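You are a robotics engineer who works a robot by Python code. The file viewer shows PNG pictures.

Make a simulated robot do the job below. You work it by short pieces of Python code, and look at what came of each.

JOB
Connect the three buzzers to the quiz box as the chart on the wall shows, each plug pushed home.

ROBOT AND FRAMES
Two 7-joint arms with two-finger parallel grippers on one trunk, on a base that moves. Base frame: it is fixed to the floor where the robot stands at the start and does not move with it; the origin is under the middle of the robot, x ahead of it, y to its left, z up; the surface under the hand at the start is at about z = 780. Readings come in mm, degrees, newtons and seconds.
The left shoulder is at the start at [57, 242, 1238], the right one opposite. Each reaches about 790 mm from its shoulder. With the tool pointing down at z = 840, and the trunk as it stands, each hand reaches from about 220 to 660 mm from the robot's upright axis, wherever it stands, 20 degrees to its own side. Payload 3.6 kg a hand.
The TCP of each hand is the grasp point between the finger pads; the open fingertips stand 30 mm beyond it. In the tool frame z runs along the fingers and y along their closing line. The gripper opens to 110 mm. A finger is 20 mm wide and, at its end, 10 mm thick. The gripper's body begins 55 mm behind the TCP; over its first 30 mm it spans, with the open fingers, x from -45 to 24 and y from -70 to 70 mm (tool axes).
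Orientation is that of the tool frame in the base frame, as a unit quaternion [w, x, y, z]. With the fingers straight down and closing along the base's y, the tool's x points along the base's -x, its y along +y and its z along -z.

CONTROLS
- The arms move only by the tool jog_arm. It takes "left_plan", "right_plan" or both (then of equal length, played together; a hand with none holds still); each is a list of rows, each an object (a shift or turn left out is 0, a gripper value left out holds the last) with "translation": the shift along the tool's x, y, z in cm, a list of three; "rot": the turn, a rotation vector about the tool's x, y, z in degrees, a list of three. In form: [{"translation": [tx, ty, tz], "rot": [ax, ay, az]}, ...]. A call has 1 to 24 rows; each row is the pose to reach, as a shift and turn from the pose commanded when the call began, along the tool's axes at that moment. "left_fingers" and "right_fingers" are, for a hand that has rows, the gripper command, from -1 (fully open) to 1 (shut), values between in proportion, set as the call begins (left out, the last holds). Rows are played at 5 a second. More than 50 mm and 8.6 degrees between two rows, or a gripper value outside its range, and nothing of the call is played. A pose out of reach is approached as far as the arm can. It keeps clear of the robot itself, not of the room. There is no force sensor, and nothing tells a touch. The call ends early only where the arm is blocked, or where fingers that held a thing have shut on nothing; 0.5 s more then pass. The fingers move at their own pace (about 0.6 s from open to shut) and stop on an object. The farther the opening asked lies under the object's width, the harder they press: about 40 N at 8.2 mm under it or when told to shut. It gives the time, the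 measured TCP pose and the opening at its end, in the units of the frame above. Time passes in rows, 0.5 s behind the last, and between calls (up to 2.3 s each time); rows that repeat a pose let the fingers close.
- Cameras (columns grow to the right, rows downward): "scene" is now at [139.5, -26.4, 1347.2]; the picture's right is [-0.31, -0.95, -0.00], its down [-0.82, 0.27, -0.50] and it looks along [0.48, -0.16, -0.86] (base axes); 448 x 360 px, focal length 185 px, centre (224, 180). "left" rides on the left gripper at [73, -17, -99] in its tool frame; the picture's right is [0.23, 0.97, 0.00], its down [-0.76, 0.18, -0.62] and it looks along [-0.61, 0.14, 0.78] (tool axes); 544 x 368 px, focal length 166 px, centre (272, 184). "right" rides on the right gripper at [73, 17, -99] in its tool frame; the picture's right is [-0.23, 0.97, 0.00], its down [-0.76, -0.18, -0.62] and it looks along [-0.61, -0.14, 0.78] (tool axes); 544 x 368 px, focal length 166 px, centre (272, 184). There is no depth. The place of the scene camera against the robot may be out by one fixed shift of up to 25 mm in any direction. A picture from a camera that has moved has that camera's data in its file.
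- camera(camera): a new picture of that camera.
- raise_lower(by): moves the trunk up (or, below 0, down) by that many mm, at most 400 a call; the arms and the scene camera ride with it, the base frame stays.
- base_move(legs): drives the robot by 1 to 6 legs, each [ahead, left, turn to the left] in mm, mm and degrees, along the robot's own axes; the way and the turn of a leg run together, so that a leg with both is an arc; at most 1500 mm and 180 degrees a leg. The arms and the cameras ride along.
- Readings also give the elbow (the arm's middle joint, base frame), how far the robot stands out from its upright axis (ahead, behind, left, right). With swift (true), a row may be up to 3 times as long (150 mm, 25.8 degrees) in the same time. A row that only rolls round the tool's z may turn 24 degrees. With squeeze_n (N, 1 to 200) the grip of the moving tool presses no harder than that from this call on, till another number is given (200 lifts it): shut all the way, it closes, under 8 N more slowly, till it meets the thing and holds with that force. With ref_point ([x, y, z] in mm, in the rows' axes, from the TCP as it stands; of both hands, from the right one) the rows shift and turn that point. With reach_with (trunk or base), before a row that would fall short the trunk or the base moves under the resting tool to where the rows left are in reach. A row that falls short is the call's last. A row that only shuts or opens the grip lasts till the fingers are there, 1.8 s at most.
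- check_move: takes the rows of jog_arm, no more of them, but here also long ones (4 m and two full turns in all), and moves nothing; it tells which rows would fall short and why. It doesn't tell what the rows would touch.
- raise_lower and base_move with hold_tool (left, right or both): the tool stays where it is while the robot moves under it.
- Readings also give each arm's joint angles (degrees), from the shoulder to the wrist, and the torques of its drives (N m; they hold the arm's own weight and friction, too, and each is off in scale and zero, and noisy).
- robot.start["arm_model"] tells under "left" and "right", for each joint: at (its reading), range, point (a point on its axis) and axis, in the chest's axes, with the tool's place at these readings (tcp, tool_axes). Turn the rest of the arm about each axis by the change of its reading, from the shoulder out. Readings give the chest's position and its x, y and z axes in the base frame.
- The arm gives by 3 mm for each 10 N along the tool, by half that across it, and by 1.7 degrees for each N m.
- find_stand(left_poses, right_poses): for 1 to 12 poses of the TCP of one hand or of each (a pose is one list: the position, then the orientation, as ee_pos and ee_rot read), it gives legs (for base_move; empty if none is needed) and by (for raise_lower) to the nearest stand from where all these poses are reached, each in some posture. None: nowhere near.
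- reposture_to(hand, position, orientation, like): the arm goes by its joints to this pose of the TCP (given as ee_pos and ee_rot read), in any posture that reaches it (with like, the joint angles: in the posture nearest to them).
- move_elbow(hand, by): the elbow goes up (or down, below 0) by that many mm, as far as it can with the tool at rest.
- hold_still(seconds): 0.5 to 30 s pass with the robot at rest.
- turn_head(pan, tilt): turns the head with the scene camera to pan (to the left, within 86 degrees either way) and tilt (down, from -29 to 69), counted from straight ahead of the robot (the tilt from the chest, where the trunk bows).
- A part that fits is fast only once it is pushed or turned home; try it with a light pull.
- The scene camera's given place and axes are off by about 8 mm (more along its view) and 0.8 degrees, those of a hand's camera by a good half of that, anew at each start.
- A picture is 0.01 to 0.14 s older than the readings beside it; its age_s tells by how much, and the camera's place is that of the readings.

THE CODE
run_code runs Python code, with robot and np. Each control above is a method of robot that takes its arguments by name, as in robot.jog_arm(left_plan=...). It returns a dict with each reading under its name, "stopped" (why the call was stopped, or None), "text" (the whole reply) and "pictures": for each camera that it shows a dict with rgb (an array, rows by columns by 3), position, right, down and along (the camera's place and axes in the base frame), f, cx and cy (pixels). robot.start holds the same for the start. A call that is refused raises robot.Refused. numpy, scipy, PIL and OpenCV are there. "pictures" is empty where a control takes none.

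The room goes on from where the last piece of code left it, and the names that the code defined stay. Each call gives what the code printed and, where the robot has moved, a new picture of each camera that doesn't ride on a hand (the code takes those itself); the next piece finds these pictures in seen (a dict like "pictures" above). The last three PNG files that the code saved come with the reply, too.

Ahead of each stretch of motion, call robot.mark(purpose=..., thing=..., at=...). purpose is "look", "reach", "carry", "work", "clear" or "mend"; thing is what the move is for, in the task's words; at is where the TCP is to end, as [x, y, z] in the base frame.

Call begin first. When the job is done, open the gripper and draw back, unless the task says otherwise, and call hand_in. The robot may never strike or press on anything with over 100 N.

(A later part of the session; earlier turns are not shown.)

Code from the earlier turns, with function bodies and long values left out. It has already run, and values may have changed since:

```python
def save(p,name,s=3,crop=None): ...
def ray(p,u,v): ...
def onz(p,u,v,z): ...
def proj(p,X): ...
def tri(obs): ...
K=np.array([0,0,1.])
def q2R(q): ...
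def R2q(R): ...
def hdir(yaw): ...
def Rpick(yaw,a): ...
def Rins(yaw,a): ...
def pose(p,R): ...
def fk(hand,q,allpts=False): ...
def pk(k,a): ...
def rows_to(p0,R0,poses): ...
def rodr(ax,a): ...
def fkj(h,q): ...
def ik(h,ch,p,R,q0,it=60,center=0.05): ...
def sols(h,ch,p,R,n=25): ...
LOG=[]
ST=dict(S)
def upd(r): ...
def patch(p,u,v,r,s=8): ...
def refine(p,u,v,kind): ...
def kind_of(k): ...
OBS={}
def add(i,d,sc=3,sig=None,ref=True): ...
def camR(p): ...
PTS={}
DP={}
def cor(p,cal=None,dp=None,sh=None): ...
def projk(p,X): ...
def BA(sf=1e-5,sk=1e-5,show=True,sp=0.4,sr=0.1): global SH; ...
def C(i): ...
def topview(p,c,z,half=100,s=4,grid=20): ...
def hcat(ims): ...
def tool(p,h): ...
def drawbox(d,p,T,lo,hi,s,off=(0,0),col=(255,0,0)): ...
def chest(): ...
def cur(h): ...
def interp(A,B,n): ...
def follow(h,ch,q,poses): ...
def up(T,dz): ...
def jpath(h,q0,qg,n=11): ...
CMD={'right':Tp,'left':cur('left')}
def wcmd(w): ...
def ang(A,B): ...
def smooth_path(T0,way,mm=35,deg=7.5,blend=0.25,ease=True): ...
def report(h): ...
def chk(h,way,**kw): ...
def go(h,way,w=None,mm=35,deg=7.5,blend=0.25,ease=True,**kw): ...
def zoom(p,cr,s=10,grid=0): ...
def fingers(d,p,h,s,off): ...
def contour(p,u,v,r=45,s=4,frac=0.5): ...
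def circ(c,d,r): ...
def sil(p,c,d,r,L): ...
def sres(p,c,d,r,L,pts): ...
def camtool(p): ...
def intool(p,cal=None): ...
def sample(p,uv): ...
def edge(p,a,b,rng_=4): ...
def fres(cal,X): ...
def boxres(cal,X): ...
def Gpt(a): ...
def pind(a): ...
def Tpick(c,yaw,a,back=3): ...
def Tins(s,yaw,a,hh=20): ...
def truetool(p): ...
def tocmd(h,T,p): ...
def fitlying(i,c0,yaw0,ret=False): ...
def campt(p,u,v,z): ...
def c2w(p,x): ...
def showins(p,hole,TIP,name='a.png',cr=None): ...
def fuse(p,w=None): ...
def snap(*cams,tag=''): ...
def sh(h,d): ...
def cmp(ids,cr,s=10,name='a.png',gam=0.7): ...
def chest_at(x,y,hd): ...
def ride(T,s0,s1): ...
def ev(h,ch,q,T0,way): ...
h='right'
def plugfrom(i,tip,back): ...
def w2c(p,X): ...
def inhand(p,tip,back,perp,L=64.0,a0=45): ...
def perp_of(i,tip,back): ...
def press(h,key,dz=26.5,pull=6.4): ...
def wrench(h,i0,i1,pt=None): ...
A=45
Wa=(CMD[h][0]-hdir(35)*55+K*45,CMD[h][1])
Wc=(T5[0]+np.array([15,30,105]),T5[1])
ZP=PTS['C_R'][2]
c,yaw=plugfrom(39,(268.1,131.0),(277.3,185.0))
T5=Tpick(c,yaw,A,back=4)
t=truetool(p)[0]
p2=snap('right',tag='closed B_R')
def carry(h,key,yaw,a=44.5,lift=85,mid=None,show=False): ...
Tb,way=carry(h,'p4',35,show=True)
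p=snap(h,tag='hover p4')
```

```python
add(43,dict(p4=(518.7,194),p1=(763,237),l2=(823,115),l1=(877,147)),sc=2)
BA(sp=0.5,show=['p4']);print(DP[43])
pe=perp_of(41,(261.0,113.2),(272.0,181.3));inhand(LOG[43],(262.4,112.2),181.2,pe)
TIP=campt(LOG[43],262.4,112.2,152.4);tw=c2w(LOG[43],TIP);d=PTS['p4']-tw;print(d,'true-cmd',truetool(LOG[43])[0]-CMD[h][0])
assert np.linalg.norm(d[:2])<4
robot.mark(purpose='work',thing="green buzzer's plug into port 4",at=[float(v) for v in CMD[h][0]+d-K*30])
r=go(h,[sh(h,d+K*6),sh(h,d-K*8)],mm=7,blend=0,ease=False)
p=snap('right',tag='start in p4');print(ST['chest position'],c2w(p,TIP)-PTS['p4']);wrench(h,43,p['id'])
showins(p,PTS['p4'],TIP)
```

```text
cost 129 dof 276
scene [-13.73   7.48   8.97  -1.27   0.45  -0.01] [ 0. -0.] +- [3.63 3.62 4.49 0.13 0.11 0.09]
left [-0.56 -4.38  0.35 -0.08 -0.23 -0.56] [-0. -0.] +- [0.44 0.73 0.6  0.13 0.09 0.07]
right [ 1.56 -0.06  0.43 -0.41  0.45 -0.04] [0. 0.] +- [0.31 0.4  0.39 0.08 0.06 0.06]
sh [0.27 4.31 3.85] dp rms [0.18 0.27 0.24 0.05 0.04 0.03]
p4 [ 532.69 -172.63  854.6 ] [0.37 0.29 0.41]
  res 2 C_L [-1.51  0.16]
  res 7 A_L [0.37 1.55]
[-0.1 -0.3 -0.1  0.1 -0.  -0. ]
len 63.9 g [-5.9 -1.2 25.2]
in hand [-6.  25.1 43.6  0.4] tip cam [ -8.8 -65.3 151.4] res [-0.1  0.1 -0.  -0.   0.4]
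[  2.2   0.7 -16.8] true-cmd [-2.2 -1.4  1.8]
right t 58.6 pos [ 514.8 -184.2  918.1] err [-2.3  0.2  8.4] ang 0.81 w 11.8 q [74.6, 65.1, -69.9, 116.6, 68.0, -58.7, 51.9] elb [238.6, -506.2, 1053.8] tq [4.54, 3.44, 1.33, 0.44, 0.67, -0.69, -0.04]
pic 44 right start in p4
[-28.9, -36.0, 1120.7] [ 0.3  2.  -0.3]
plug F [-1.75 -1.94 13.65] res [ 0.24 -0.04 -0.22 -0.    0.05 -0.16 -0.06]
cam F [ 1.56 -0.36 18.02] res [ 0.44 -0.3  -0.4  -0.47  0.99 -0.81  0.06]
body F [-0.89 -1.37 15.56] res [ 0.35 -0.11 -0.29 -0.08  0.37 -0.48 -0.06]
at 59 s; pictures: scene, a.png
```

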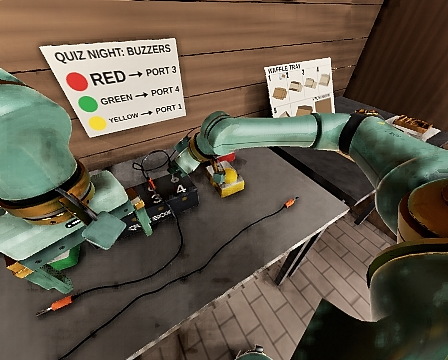

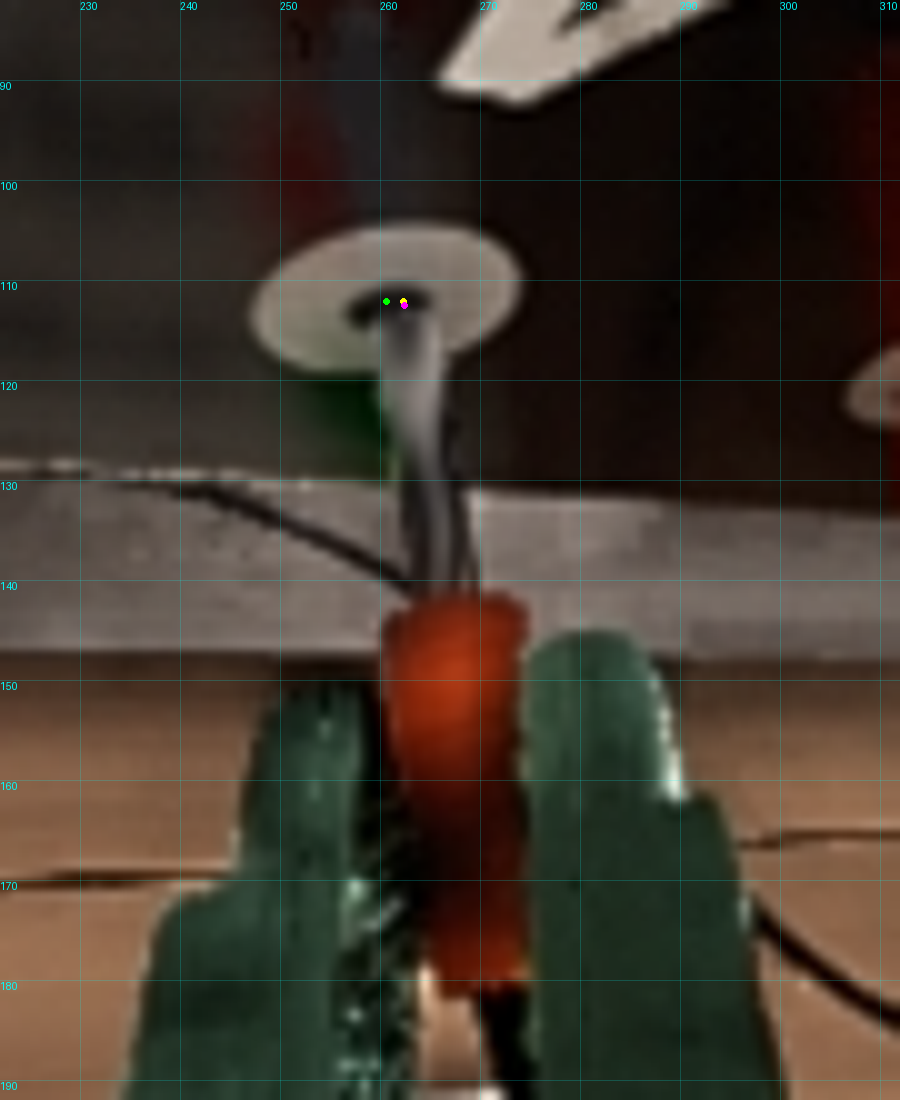

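```python
def avgpic(h,n=6):
    p=snap(h,tag='avg');acc=[np.asarray(p['rgb']).astype(float)]+[np.asarray(robot.camera(camera=h)['pictures'][h]['rgb']).astype(float) for _ in range(n-1)]
    p['rgb']=np.mean(acc,0);return p
p=avgpic('right')
ims=[]
for i,v0 in((43,98),(p['id'],98),(33,106)):
    q=dict(LOG[i]);q['rgb']=np.clip(255*(np.asarray(q['rgb'])/200.)**0.6,0,255);ims.append(zoom(q,(246,v0,278,v0+34),18,5)[0])
hcat(ims).save('a.png')
```

```text
pic 45 right avg
at 59 s; pictures: a.png
```

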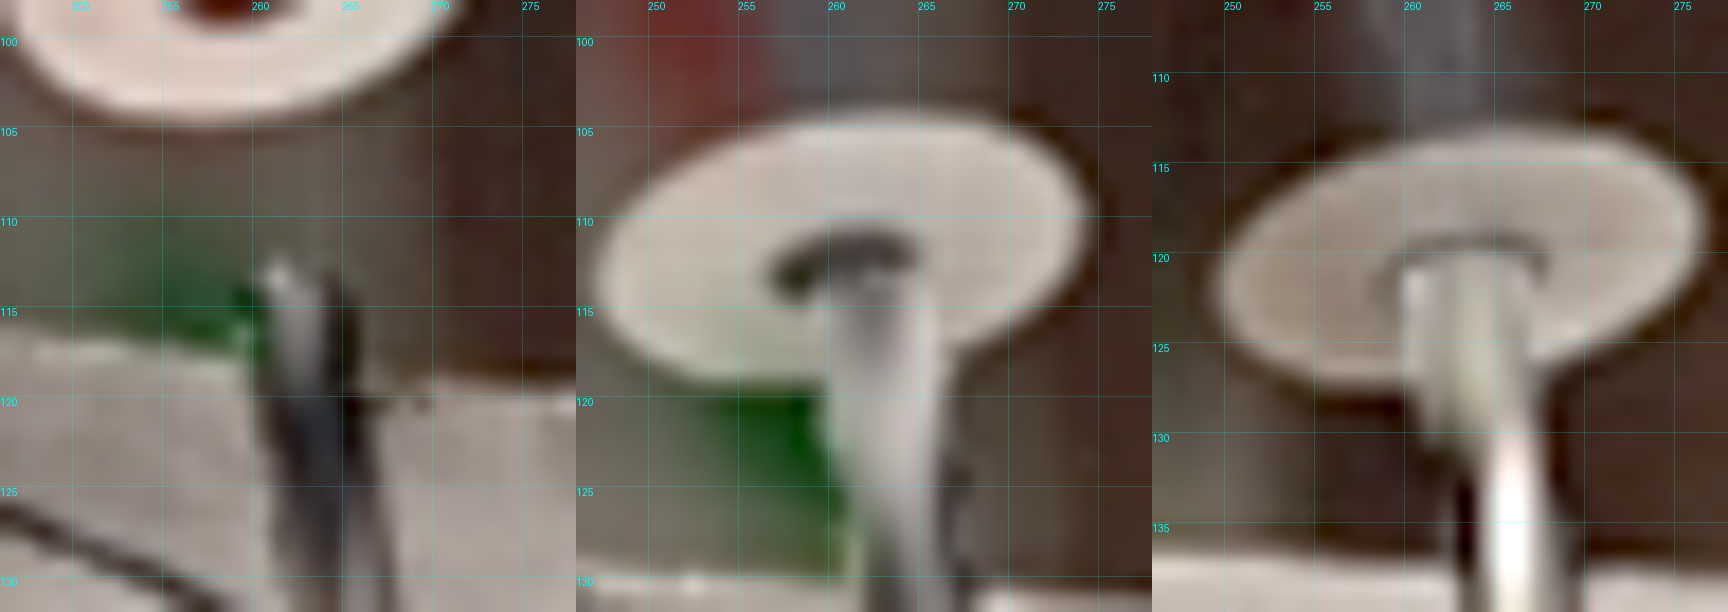

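```python
robot.mark(purpose='mend',thing="green buzzer's plug into port 4",at=[float(v) for v in CMD[h][0]+np.array([-.6,-2.2,1.5])])
r=go(h,[sh(h,[0,-.3,9]),sh(h,[-.6,-2.2,10]),sh(h,[-.6,-2.2,1.5])],mm=5,blend=0,ease=False)
p=snap('right',tag='start in p4');print(ST['chest position'],c2w(p,TIP)-PTS['p4']);wrench(h,43,p['id'])
showins(p,PTS['p4'],TIP)
```

```text
right t 60.0 pos [ 513.8 -186.   912.3] err [-2.7  0.6  1.1] ang 0.27 w 11.8 q [74.4, 65.1, -70.1, 116.3, 69.0, -59.1, 51.2] elb [240.4, -502.9, 1054.6] tq [11.93, 3.63, 7.66, 0.66, -0.75, 0.33, 0.0]
pic 46 right start in p4
[-27.9, -37.4, 1121.1] [-1.5 -0.4 -7. ]
plug F [-5.37 -2.38  1.01] res [ 0.41 -0.07 -0.39 -0.    0.06 -0.25  0.  ]
cam F [-5.5 -2.2  0.8] res [ 0.36 -0.08 -0.41 -0.03  0.05 -0.23  0.07]
body F [-5.84 -2.43  0.44] res [ 0.36 -0.03 -0.39  0.03 -0.06 -0.2   0.02]
at 60 s; pictures: scene, a.png
```

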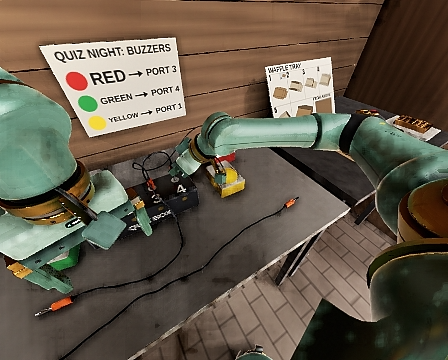

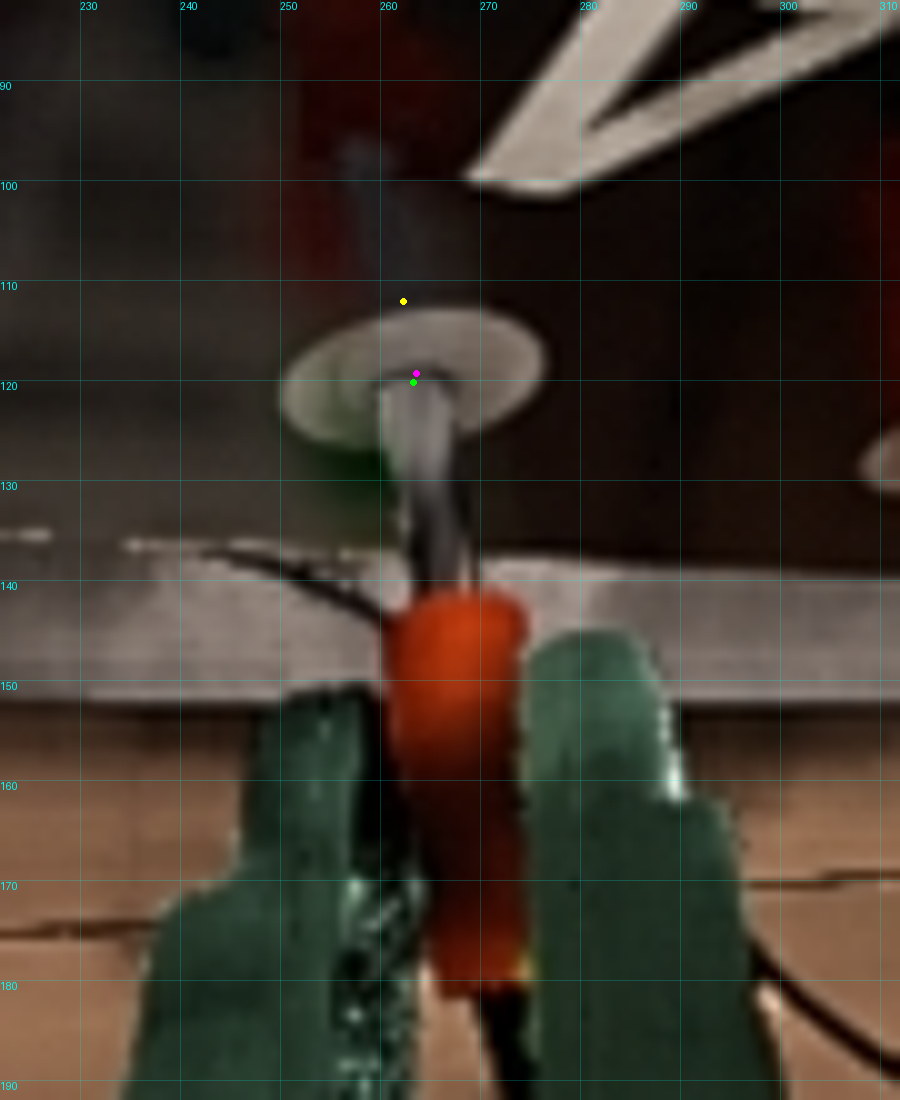

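```python
def press(h,key,ref,lat,dz):
    robot.mark(purpose='work',thing=NAME[key],at=[float(v) for v in CMD[h][0]+lat-K*(dz-7)])
    r=go(h,[sh(h,lat-K*6),sh(h,lat-K*dz)],mm=6.5,blend=0,ease=False)
    p1=snap(h,tag='home '+key);e=c2w(p1,TIP)-PTS[key];print(ST['chest position'],e);wrench(h,ref,p1['id'])
    if e[2]>-28.3: print('NOT DEEP ENOUGH');cmp([p1['id']],(215,95,325,190),8);return False
    pull(h,key,ref,p1);return True
def pull(h,key,ref,p1):
    gap=truetool(p1)[0][2]-CMD[h][0][2]-ZOFF[h]
    r=go(h,[sh(h,[0,0,gap+2.4])],mm=6,blend=0,ease=False)
    p2=snap(h,tag='pull '+key);print(ST['chest position'],c2w(p2,TIP)-PTS[key]);wrench(h,ref,p2['id'])
    cmp([p1['id'],p2['id']],(215,95,325,190),8)
ZOFF={'right':1.0,'left':0}
NAME=dict(p4="green buzzer's plug into port 4",gs="plug into the green buzzer's socket",p1="yellow buzzer's plug into port 1",ys="plug into the yellow buzzer's socket")
press('right','p4',43,-hdir(28)*2.2,31)
```

```text
right t 61.2 pos [ 511.8 -186.4  888.4] err [-2.8  1.2  8.2] ang 1.05 w 11.8 q [70.4, 65.0, -70.3, 115.5, 62.6, -54.4, 51.6] elb [236.5, -502.1, 1043.6] tq [2.99, 4.9, 1.0, -0.47, 0.53, -1.01, -0.04]
pic 47 right home p4
[-28.9, -35.7, 1120.9] [ -1.5  -0.1 -30.6]
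plug F [-0.5   0.92 14.85] res [-0.32  0.03  0.3   0.02 -0.12  0.14 -0.04]
cam F [ 2.7   3.34 19.8 ] res [-0.05 -0.18  0.18 -0.51  0.99 -0.61  0.36]
body F [ 0.44  2.13 17.22] res [-0.13 -0.08  0.23 -0.04  0.24 -0.32 -0.01]
right t 61.9 pos [ 512.6 -185.1  888.9] err [-2.   2.5 -0.9] ang 0.09 w 11.8 q [71.1, 64.8, -70.4, 115.5, 64.4, -55.9, 51.4] elb [239.1, -499.2, 1041.6] tq [12.25, 6.49, 8.66, 1.45, -0.48, 0.11, -0.02]
pic 48 right pull p4
[-27.5, -36.0, 1120.7] [ -1.8   0.  -30. ]
plug F [ 2.3   4.13 -4.88] res [ 0.05  0.03 -0.05 -0.04  0.1   0.12 -0.  ]
cam F [ 0.71  4.35 -6.04] res [-0.05  0.13  0.03 -0.   -0.12  0.3   0.25]
body F [ 1.83  4.44 -5.1 ] res [ 0.04  0.02 -0.05 -0.01  0.01  0.09  0.03]
at 62 s; pictures: scene, a.png
```

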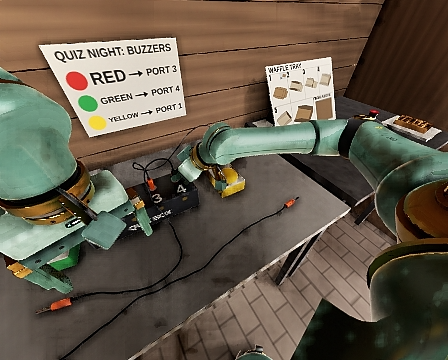

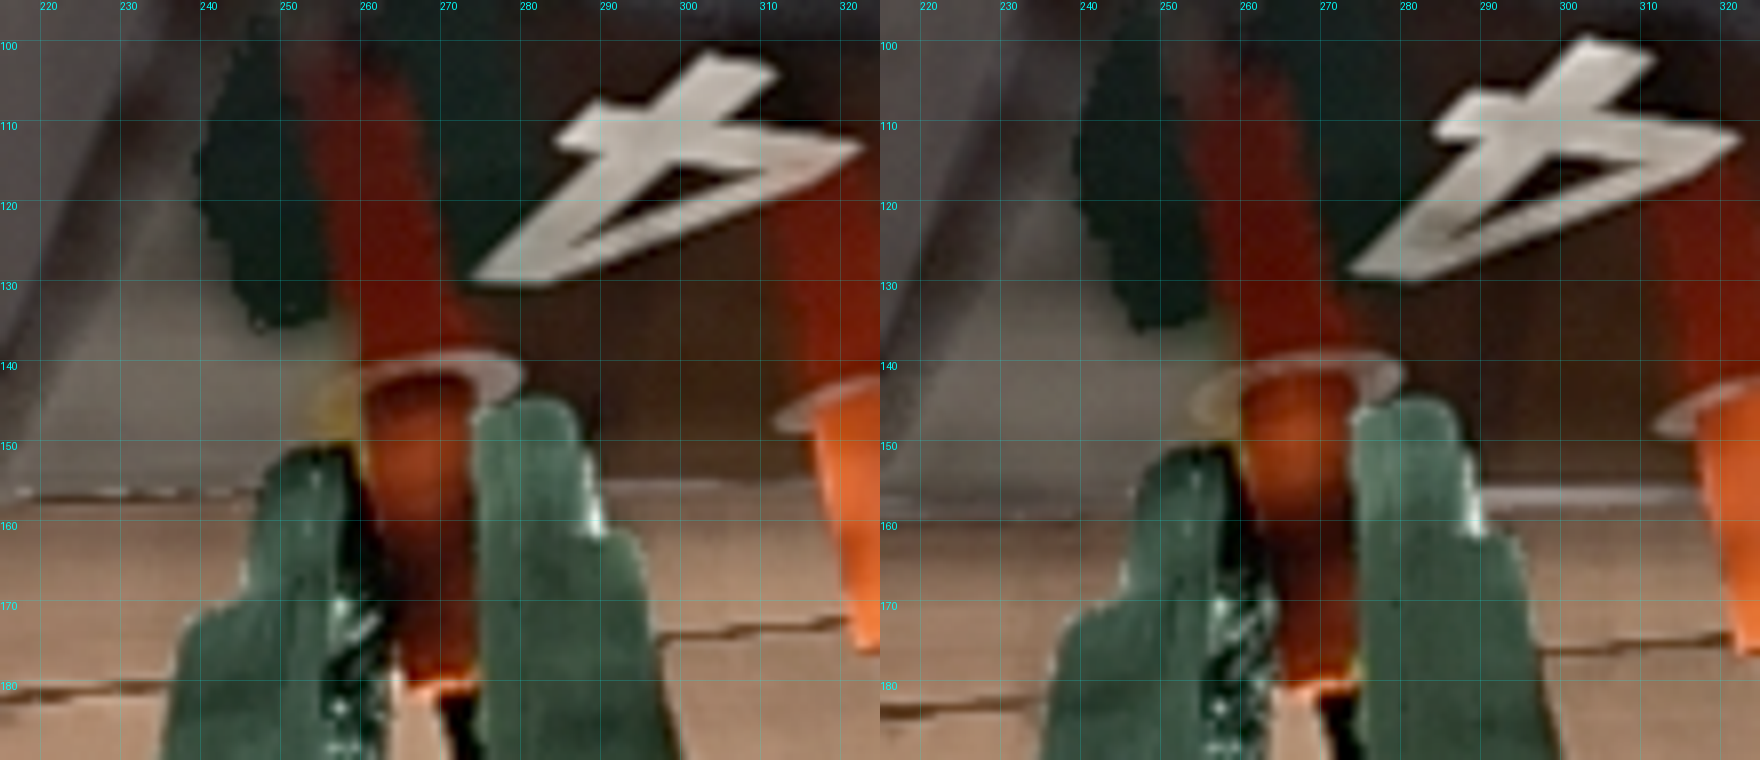

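```python
robot.mark(purpose='clear',thing="plug in port 4",at=[float(v) for v in CMD[h][0]-K*2])
r=go(h,[sh(h,[0.3,1.2,-2])],w=36)
T7=Tpick(PTS['A_R'],-89,A)
Wa=(CMD[h][0]-hdir(35)*55+K*50,CMD[h][1]);Wc=(T7[0]+np.array([15,-5,105]),T7[1])
robot.mark(purpose='reach',thing="plug of the near lead, for the yellow buzzer",at=[float(v) for v in Wc[0]])
r=go(h,[Wa,Wc],mm=42,deg=8.2)
ps=snap('right','left','scene',tag='p4 done');save(ps[0],'right.png',2);save(ps[1],'left.png',3);save(ps[2],'scene.png',3)
```

```text
right t 62.6 pos [ 513.7 -187.1  889. ] err [-1.2 -0.7  1.2] ang 0.09 w 35.7 q [71.0, 64.7, -70.4, 115.4, 64.3, -55.9, 51.4] elb [239.1, -499.2, 1041.6] tq [11.04, 3.82, 7.59, 2.14, -0.32, 0.28, 0.09]
right t 66.2 pos [ 319.5 -444.3  915.7] err [-0.7  0.7  1.3] ang 0.20 w 35.7 q [113.3, 82.9, -116.9, 135.0, 134.4, -165.0, 46.8] elb [172.5, -554.5, 1117.3] tq [6.16, -2.4, 5.4, 0.33, -0.21, -0.5, -0.01]
pic 49 right p4 done
pic 50 left p4 done
pic 51 scene p4 done
at 66 s; pictures: scene, right.png, left.png, scene.png
```

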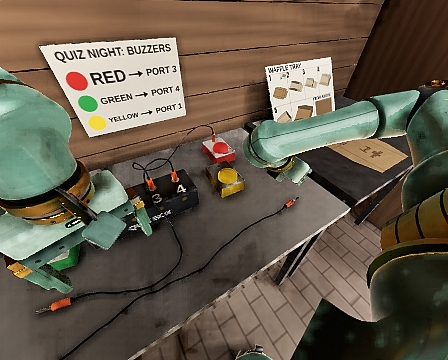

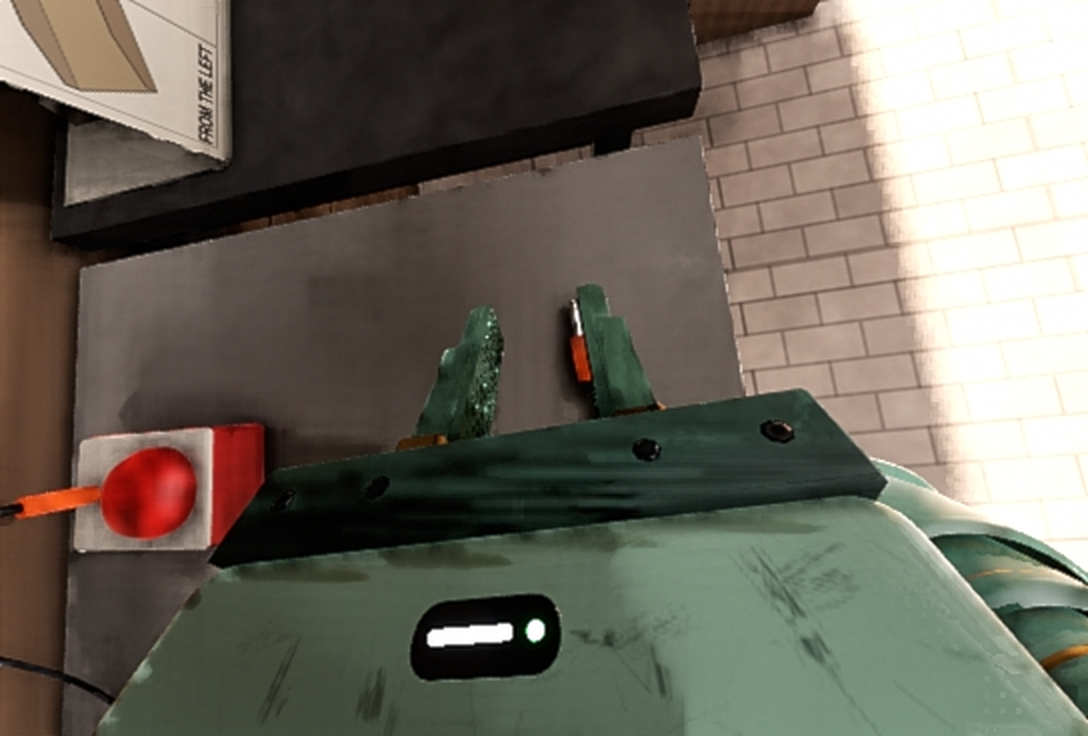

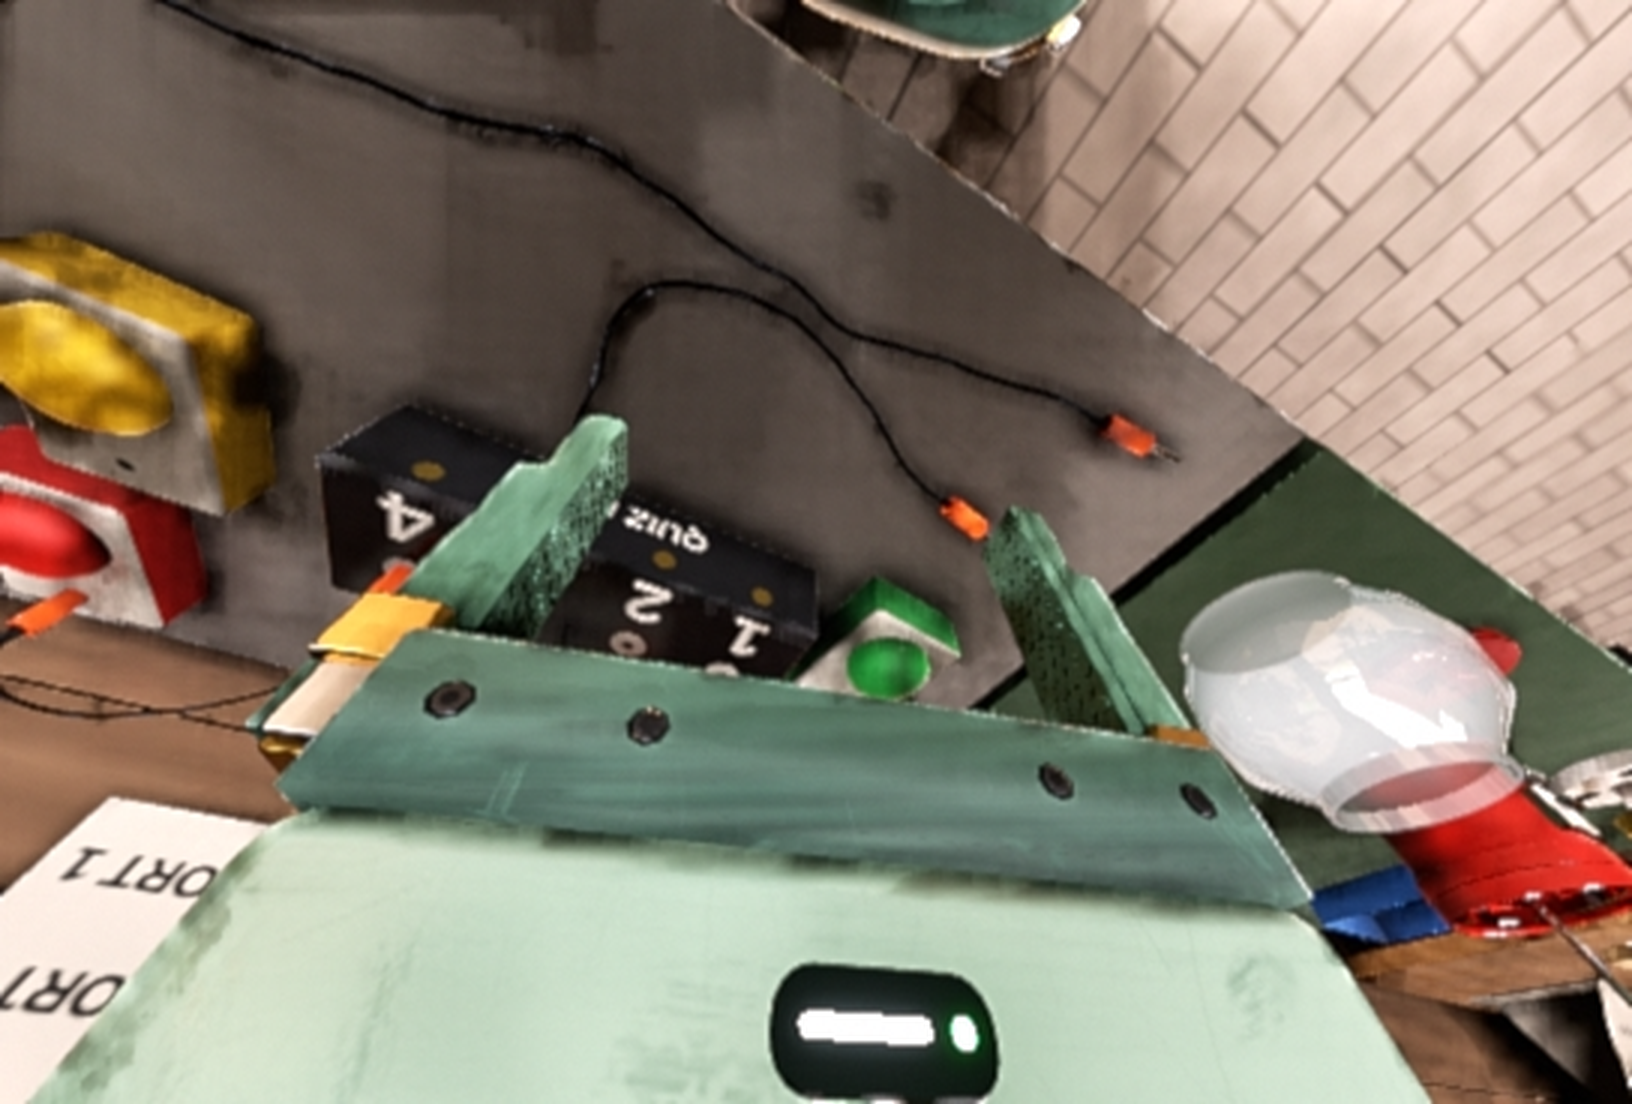

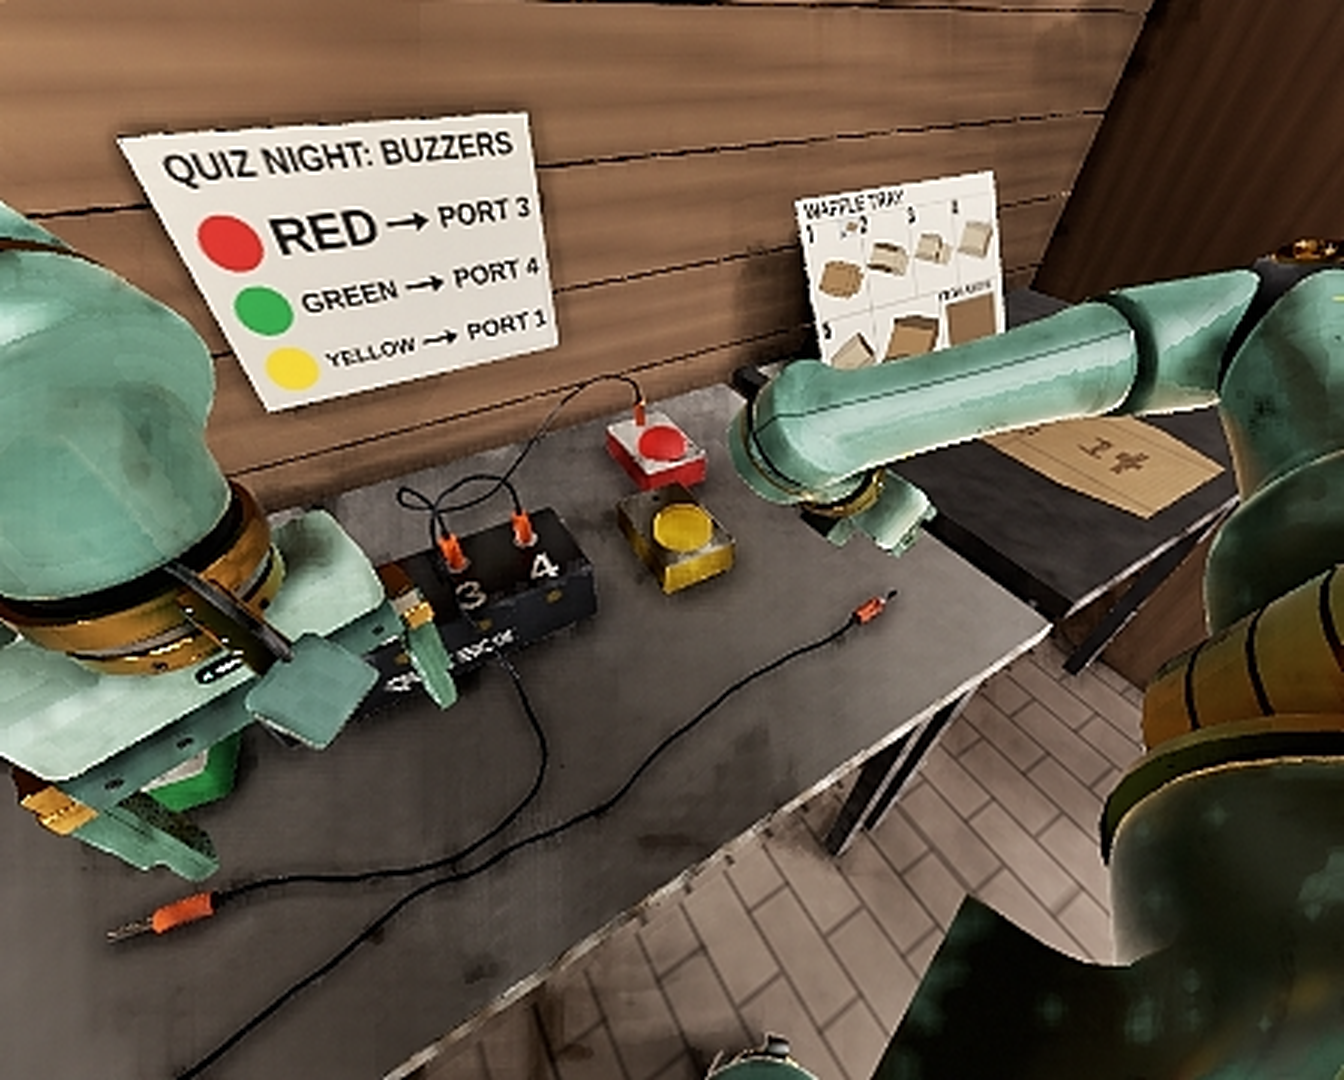

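```python
h='left';CMD[h]=cur(h)
c,yaw=plugfrom(51,(107/3,938/3),(213/3,903/3))
T6=Tpick(c,yaw,A);ch=chest();q0=np.array(ST['left_joint angles'])
Tp=(T6[0]+np.array([-5,-5,105]),T6[1])
qg,e,m,el=ik(h,ch,*Tp,[104,0,-122,80,130,-135,32],30,0.0);print(qg,e,m,el);jpath(h,q0,qg)
Tb=Tins(PTS['gs'],-30,A);print(ev(h,ch,qg,Tp,[T6]),ev(h,ch,qg,Tp,[up(Tb,85),Tb]))
```

```text
plug [377.4 153.9 787.7] yaw 76.1 len 63.3 tip [388.6 199.2 787.7]
[ 112.1    1.7 -113.3   94.3  130.3 -136.6   25.1] 3.973519828700421e-13 24.687566285795423 [ 245.3  253.6 1158.9]
0.0 tip [304.3   4.2 962.2] cam [ 220.1  -31.9 1102.3] wrist [ 304.4    4.2 1182.3] elb [ 222.3  277.9 1228.1]
0.1 tip [272.7 -71.7 965.9] cam [ 223.6  -70.6 1125.9] wrist [ 309.6    3.7 1169.3] elb [ 225.4  275.6 1221.4]
0.2 tip [ 265.5 -142.3  998.7] cam [ 251.4 -100.9 1160.1] wrist [ 314.4    3.2 1156.3] elb [ 228.3  273.3 1214.7]
0.3 tip [ 297.3 -191.2 1041.4] cam [ 305.8 -109.9 1187.3] wrist [ 318.7    2.7 1143.1] elb [ 231.1  270.9 1207.8]
0.4 tip [ 363.  -204.7 1067.6] cam [ 372.6  -90.9 1189.8] wrist [ 322.5    2.4 1129.8] elb [ 233.7  268.5 1201. ]
0.5 tip [ 438.2 -178.2 1059.1] cam [ 427.1  -47.2 1162.6] wrist [ 325.9    2.1 1116.4] elb [ 236.1  266.1 1194. ]
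0.6 tip [ 491.9 -117.9 1016.5] cam [ 449.5    8.7 1117.3] wrist [ 328.8    1.9 1102.9] elb [ 238.3  263.6 1187.1]
0.7 tip [503.6 -38.9 958.7] cam [ 436.4   61.3 1074.6] wrist [ 331.3    1.8 1089.4] elb [ 240.3  261.1 1180.1]
0.8 tip [473.6  40.8 910.8] cam [ 402.1   98.9 1050.5] wrist [ 333.4    1.7 1075.9] elb [ 242.2  258.6 1173. ]
0.9 tip [421.5 106.9 889.5] cam [ 367.5  118.  1047.5] wrist [ 335.     1.7 1062.3] elb [ 243.8  256.1 1166. ]
1.0 tip [373.4 152.9 893.2] cam [ 348.4  122.6 1055.8] wrist [ 336.2    1.8 1048.7] elb [ 245.3  253.6 1158.9]
(array([  98.3,   -0.4, -118.3,   85.5,  113. , -127.6,   19.7]), np.float64(5.735151772599977e-13), np.float64(22.515865196255707), np.float64(1081.7058483726714), array([ 247.6,  243.4, 1081.7])) (array([ 75.1,  24.4, -67.9,  75.1,  75.8, -55.8,  18.6]), np.float64(5.508820984484513e-13), np.float64(25.595857495089817), np.float64(992.0153747059383), array([177.7, 363.6, 992. ]))
at 66 s; pictures: none, as the robot has not moved
```

```python
Tp=(np.array([345,115,975.]),Rpick(77,35))
qg,e,m,el=ik(h,ch,*Tp,[118,3,-110,100,130,-135,25],30,0.0);print(qg,e,m,el);jpath(h,q0,qg)
lo=[]
for t in np.linspace(0,1,41):
    a_,B,_,_=fkj(h,q0+(qg-q0)*t)
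    for s in(-65,65):
        x=ch[1]@(a_+B@np.array([0,s,30]))+ch[0]
        if x[0]>440:lo.append(x)
lo=np.array(lo);print('lowest near box',lo[lo[:,2].argmin()])
assert e<1 and m>10 and lo[:,2].min()>950
robot.mark(purpose='reach',thing="other plug of the lead in port 4, for the green buzzer",at=[float(v) for v in T6[0]])
r=upd(robot.reposture_to(hand=h,position=[float(v) for v in Tp[0]],orientation=R2q(Tp[1]),like=[float(v) for v in qg]));CMD[h]=Tp;report(h)
p=snap(h,tag='way B_L');save(p,'left.png',3)
```

```text
[ 120.3    6.  -106.3  100.4  139.4 -132.7   23.1] 3.202615330347487e-13 24.55526355570757 [ 231.1  273.5 1206. ]
0.0 tip [304.3   4.2 962.2] cam [ 220.1  -31.9 1102.3] wrist [ 304.4    4.2 1182.3] elb [ 222.3  277.9 1228.1]
0.1 tip [268.4 -71.7 974.3] cam [ 219.7  -69.4 1134.3] wrist [ 306.3    4.6 1177.1] elb [ 223.2  277.5 1225.9]
0.2 tip [ 256.4 -141.9 1016.6] cam [ 243.7  -98.1 1177.5] wrist [ 308.1    5.  1172. ] elb [ 224.2  277.  1223.8]
0.3 tip [ 283.3 -190.4 1069.9] cam [ 294.6 -105.8 1213.9] wrist [ 309.9    5.3 1166.9] elb [ 225.1  276.6 1221.6]
0.4 tip [ 344.9 -204.8 1107.1] cam [ 359.   -86.8 1224.9] wrist [ 311.6    5.8 1161.7] elb [ 226.   276.2 1219.4]
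0.5 tip [ 417.7 -181.3 1108.2] cam [ 412.9  -44.6 1204.5] wrist [ 313.2    6.2 1156.6] elb [ 226.9  275.7 1217.2]
0.6 tip [ 471.1 -126.4 1072.2] cam [ 435.8    9.1 1163.7] wrist [ 314.8    6.7 1151.4] elb [ 227.8  275.3 1214.9]
0.7 tip [ 483.7  -53.9 1017.1] cam [ 423.4   60.2 1123.6] wrist [ 316.3    7.1 1146.3] elb [ 228.6  274.8 1212.7]
0.8 tip [454.2  20.5 968.9] cam [ 388.6   98.4 1101.7] wrist [ 317.8    7.7 1141.1] elb [ 229.4  274.4 1210.5]
0.9 tip [400.7  84.5 946.2] cam [ 352.3  120.3 1102.3] wrist [ 319.2    8.2 1135.9] elb [ 230.3  273.9 1208.3]
1.0 tip [348.9 131.8 950.4] cam [ 330.8  129.2 1116.7] wrist [ 320.5    8.8 1130.6] elb [ 231.1  273.5 1206. ]
lowest near box [447.3  77.9 957.2]
left t 72.0 pos [345.2 115.7 975. ] err [0.2 0.7 0. ] ang 0.18 w 110.0 q [122.4, 5.7, -108.2, 100.8, 138.5, -128.9, 20.5] elb [228.7, 273.2, 1214.8] tq [14.07, 2.66, 7.52, -0.62, -0.35, -0.49, -0.18]
pic 52 left way B_L
at 72 s; pictures: scene, left.png
```

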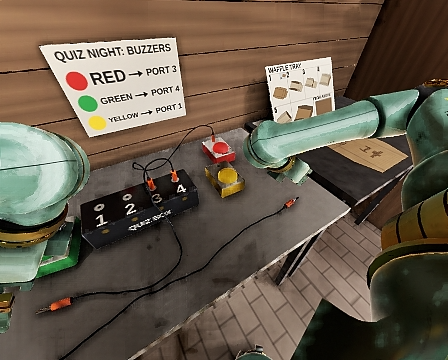

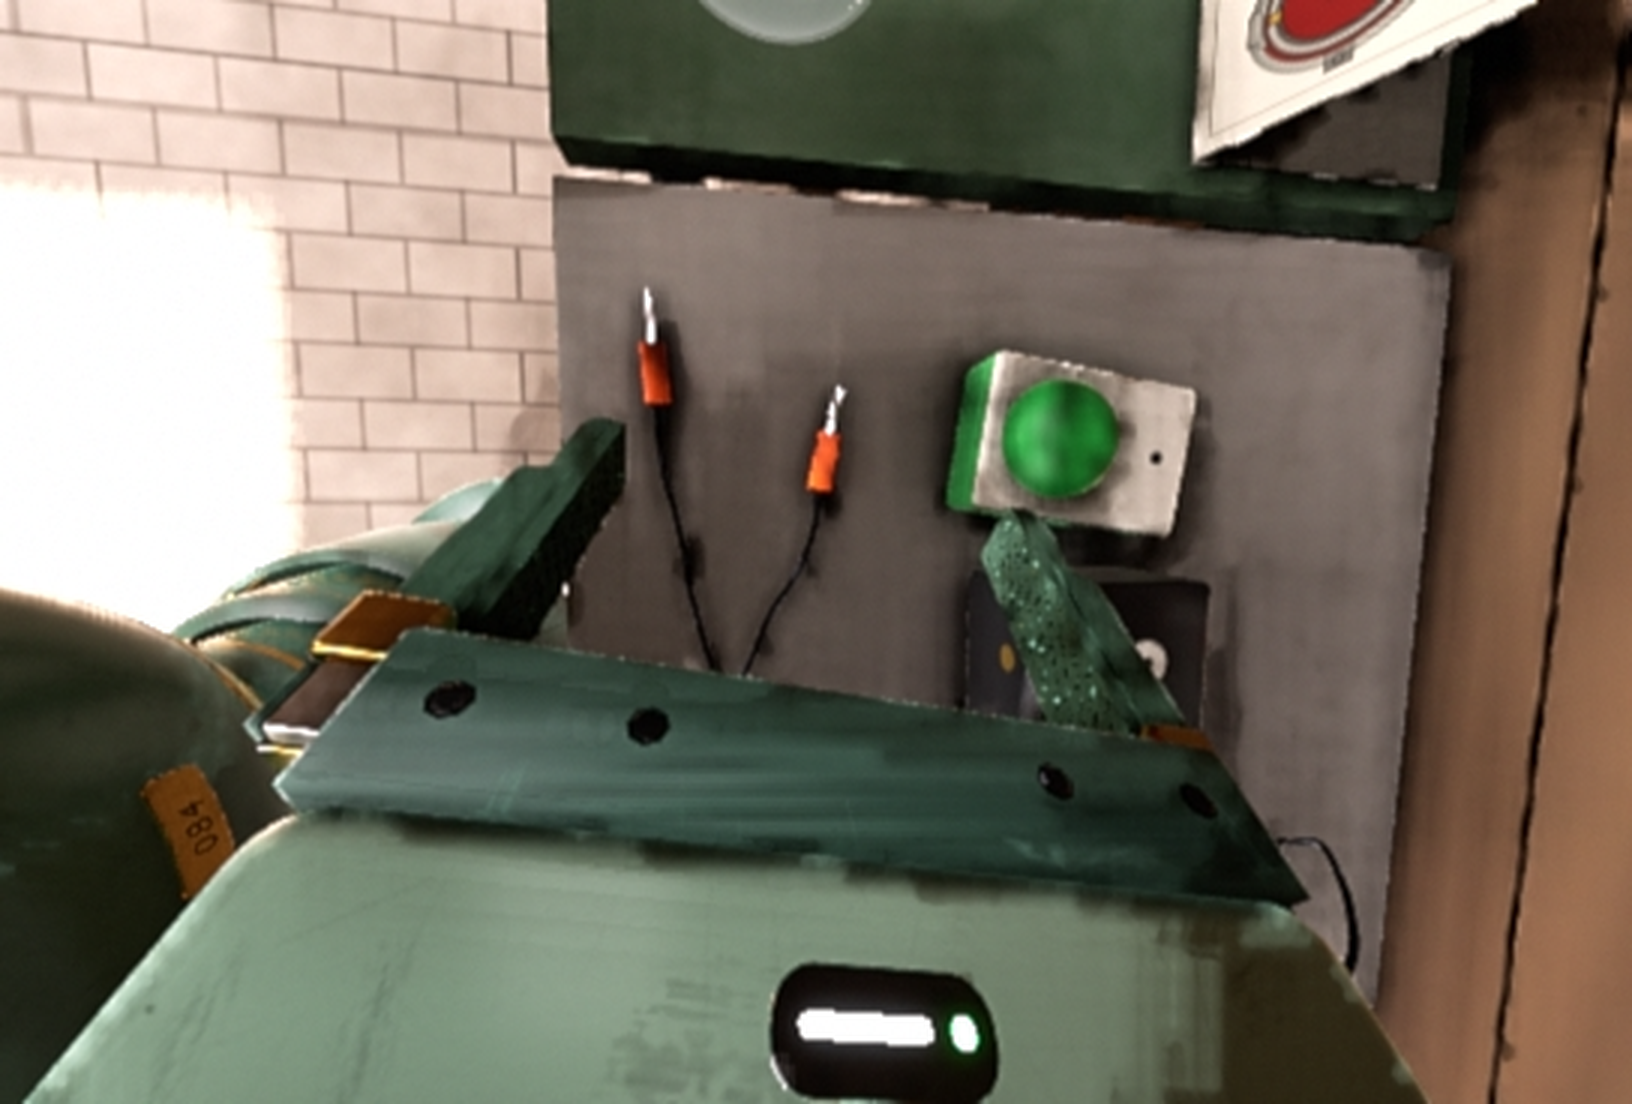

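```python
add(52,dict(gs=(1156,457),A_L=(655,374),l1=(1007,658),tFL=(553,176),B_L2=(824,462)))
BA(sp=0.5,show=['gs','A_L','p1']);print(DP[52])
c,yaw=plugfrom(52,(840/3,384/3),(818/3,493/3));T6=Tpick(c,yaw,A,back=4)
r=go(h,[(T6[0]+np.array([-2,-5,45]),T6[1])],w=36)
p=snap(h,tag='pre B_L');print(truetool(p)[0]-CMD[h][0]);save(p,'left.png',2);cmp([p['id']],(215,95,335,205),9)
```

```text
cost 142 dof 284
scene [-13.64   7.43   8.99  -1.25   0.45  -0.01] [-0. -0.] +- [3.63 3.61 4.48 0.13 0.11 0.08]
left [-0.63 -4.41  0.33 -0.1  -0.21 -0.54] [-0. -0.] +- [0.42 0.67 0.53 0.12 0.08 0.07]
right [ 1.57 -0.06  0.45 -0.41  0.45 -0.04] [0. 0.] +- [0.3  0.4  0.38 0.08 0.06 0.06]
sh [0.19 4.42 3.68] dp rms [0.18 0.27 0.24 0.05 0.04 0.03]
A_L [276.   209.63 788.53] [0.59 0.8  0.85]
gs [569.25 151.22 824.38] [0.47 0.47 0.48]
p1 [539.8   37.43 854.6 ] [0.35 0.31 0.42]
  res 2 C_L [-1.5   0.16]
  res 52 A_L [ 0.32 -1.75]
[ 0.  -0.   0.2 -0.  -0.   0. ]
plug [375.2 156.  787.7] yaw 76.6 len 67.9 tip [386.6 203.6 787.7]
left t 73.8 pos [368.1 132.8 854. ] err [-0.9 -0.6 -0.4] ang 0.36 w 36.0 q [106.5, -0.4, -118.5, 91.1, 121.3, -128.9, 22.7] elb [252.8, 243.5, 1124.0] tq [15.28, 1.61, 7.61, 0.28, -0.43, -0.61, -0.14]
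pic 53 left pre B_L
[-1.1 -0.1 -0. ]
at 74 s; pictures: scene, left.png, a.png
```

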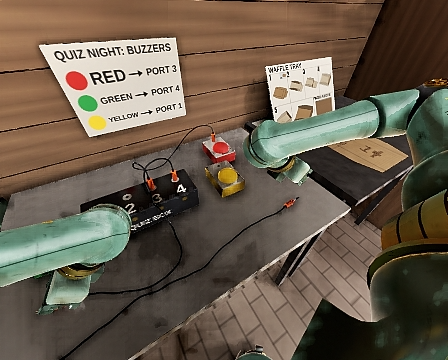

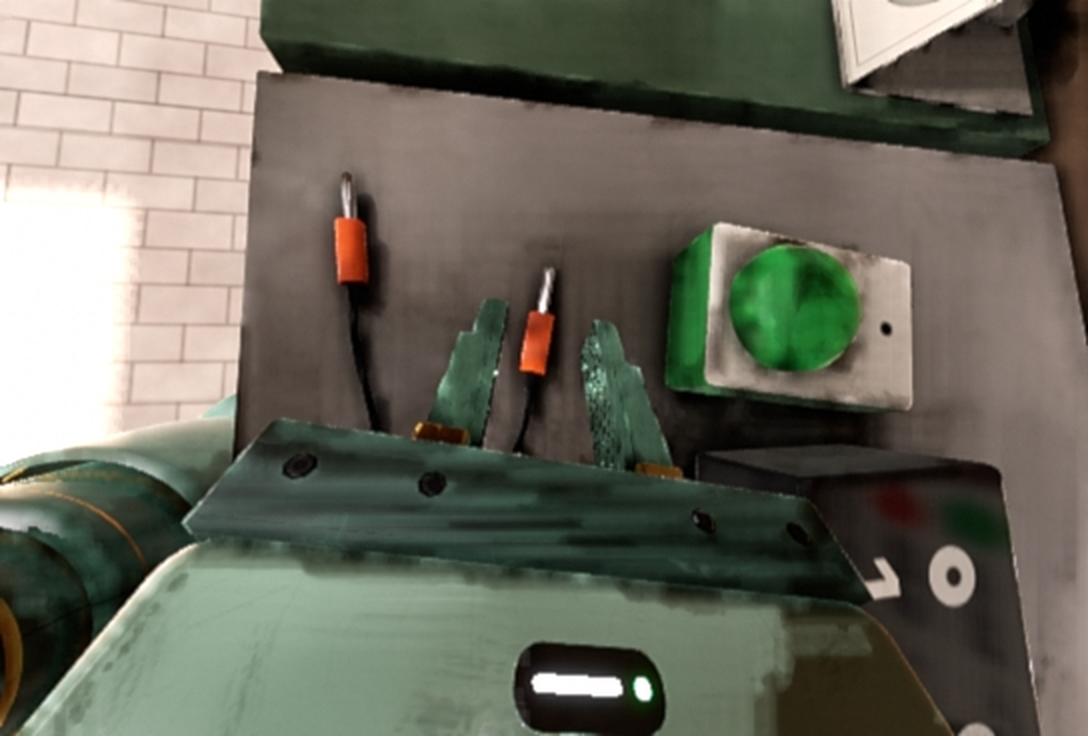

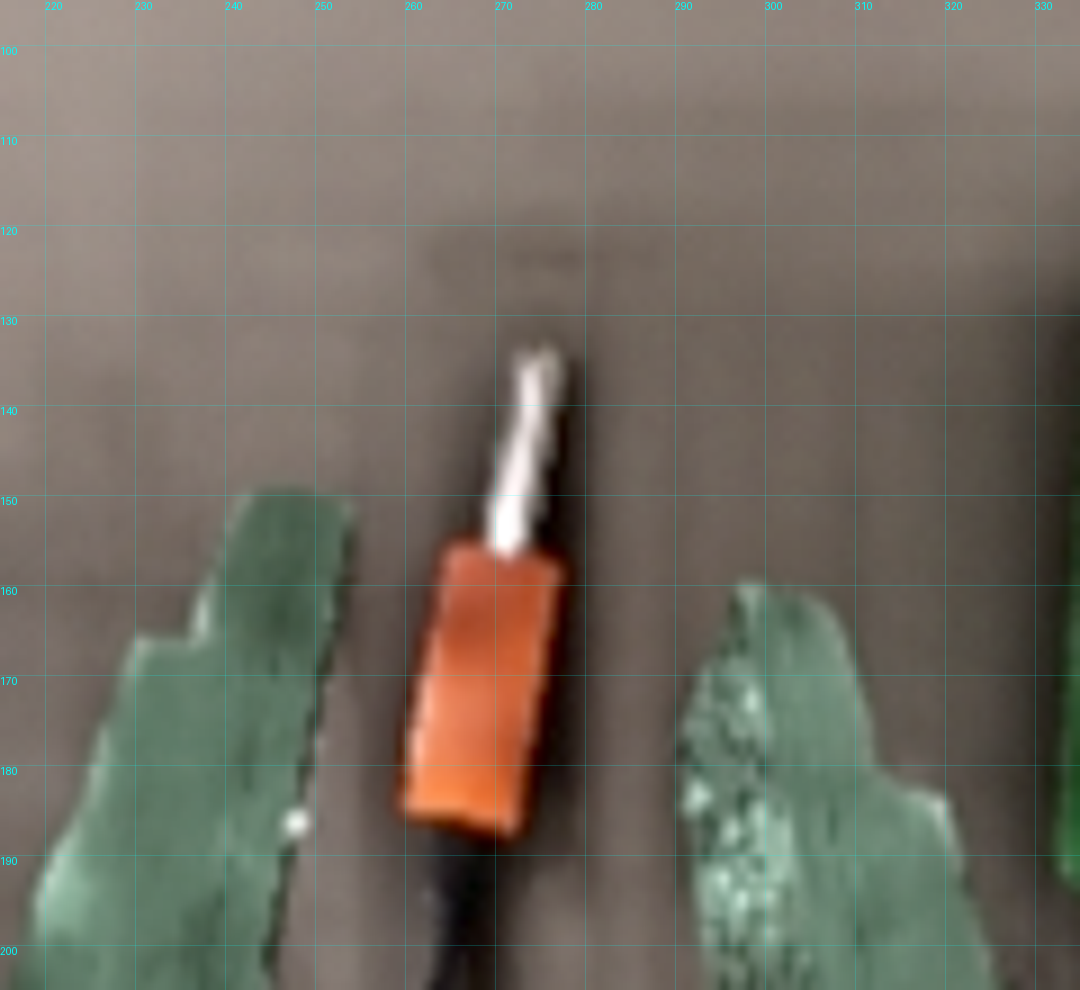

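```python
add(53,dict(gs=(886,328),p1=(952,576),A_L=(351,250),tFL=(257,71),B_L2=(537,343)),sc=2)
for k in[(4,'A_L'),(7,'A_L')]:OBS[k]=OBS[k][:2]+(2.0,)
BA(sp=0.5,show=['gs','A_L','p1','B_L2']);print(DP[53])
c,yaw=plugfrom(53,(275.0,133.0),(266.0,186.8));T6=Tpick(c,yaw,A,back=4);print(T6[0])
r=go(h,[up(T6,20),up(T6,-0.3)],mm=20)
p=snap(h,tag='at B_L');t=truetool(p)[0];print(t,ST['chest position'])
assert np.linalg.norm(t-T6[0])<3
r=go(h,[sh(h,[0,0,-0.05])],w=0,squeeze_n=60)
p2=snap(h,tag='closed B_L');print(truetool(p2)[0],ST['chest position'])
cmp([p['id'],p2['id']],(240,105,310,200),10);save(p,'left.png',2)
```

```text
cost 138 dof 293
scene [-13.66   7.46   8.97  -1.26   0.45  -0.01] [ 0. -0.] +- [3.63 3.61 4.48 0.12 0.11 0.08]
left [-0.61 -4.66  0.52 -0.12 -0.23 -0.58] [-0. -0.] +- [0.4  0.53 0.48 0.1  0.07 0.06]
right [ 1.55 -0.03  0.46 -0.41  0.45 -0.05] [0. 0.] +- [0.3  0.4  0.37 0.08 0.06 0.05]
sh [0.31 4.27 3.71] dp rms [0.17 0.27 0.25 0.05 0.04 0.03]
A_L [276.02 210.22 788.02] [0.54 0.71 0.85]
B_L2 [375.25 155.9  786.74] [ 2.4   2.36 15.56]
gs [569.1  151.04 824.37] [0.43 0.4  0.45]
p1 [539.7   37.29 854.67] [0.32 0.28 0.41]
  res 2 C_L [-1.51  0.16]
  res 52 A_L [ 0.32 -2.19]
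[ 0.  -0.4  0.3  0.  -0.  -0.1]
plug [375.4 155.5 787.7] yaw 77.1 len 65.2 tip [386.  202.  787.7]
[371.4 137.9 809.4]
left t 75.1 pos [370.5 138.  809.1] err [-0.9  0.1  0. ] ang 0.31 w 36.0 q [99.8, -0.9, -119.9, 86.1, 114.3, -126.3, 20.7] elb [248.3, 239.1, 1089.0] tq [13.88, 0.7, 7.89, -0.02, -0.5, -0.48, -0.08]
pic 54 left at B_L
[370.4 138.  809.7] [-27.3, -36.6, 1119.1]
left t 75.6 pos [370.9 139.7 809. ] err [-0.5  1.8 -0. ] ang 0.38 w 11.9 q [99.9, -0.5, -119.6, 86.4, 114.3, -126.1, 20.3] elb [250.1, 241.4, 1085.9] tq [14.3, 0.29, 7.15, 0.19, -0.42, -0.65, -0.11]
pic 55 left closed B_L
[370.9 139.4 809.5] [-27.2, -36.6, 1119.1]
at 76 s; pictures: scene, a.png, left.png
```

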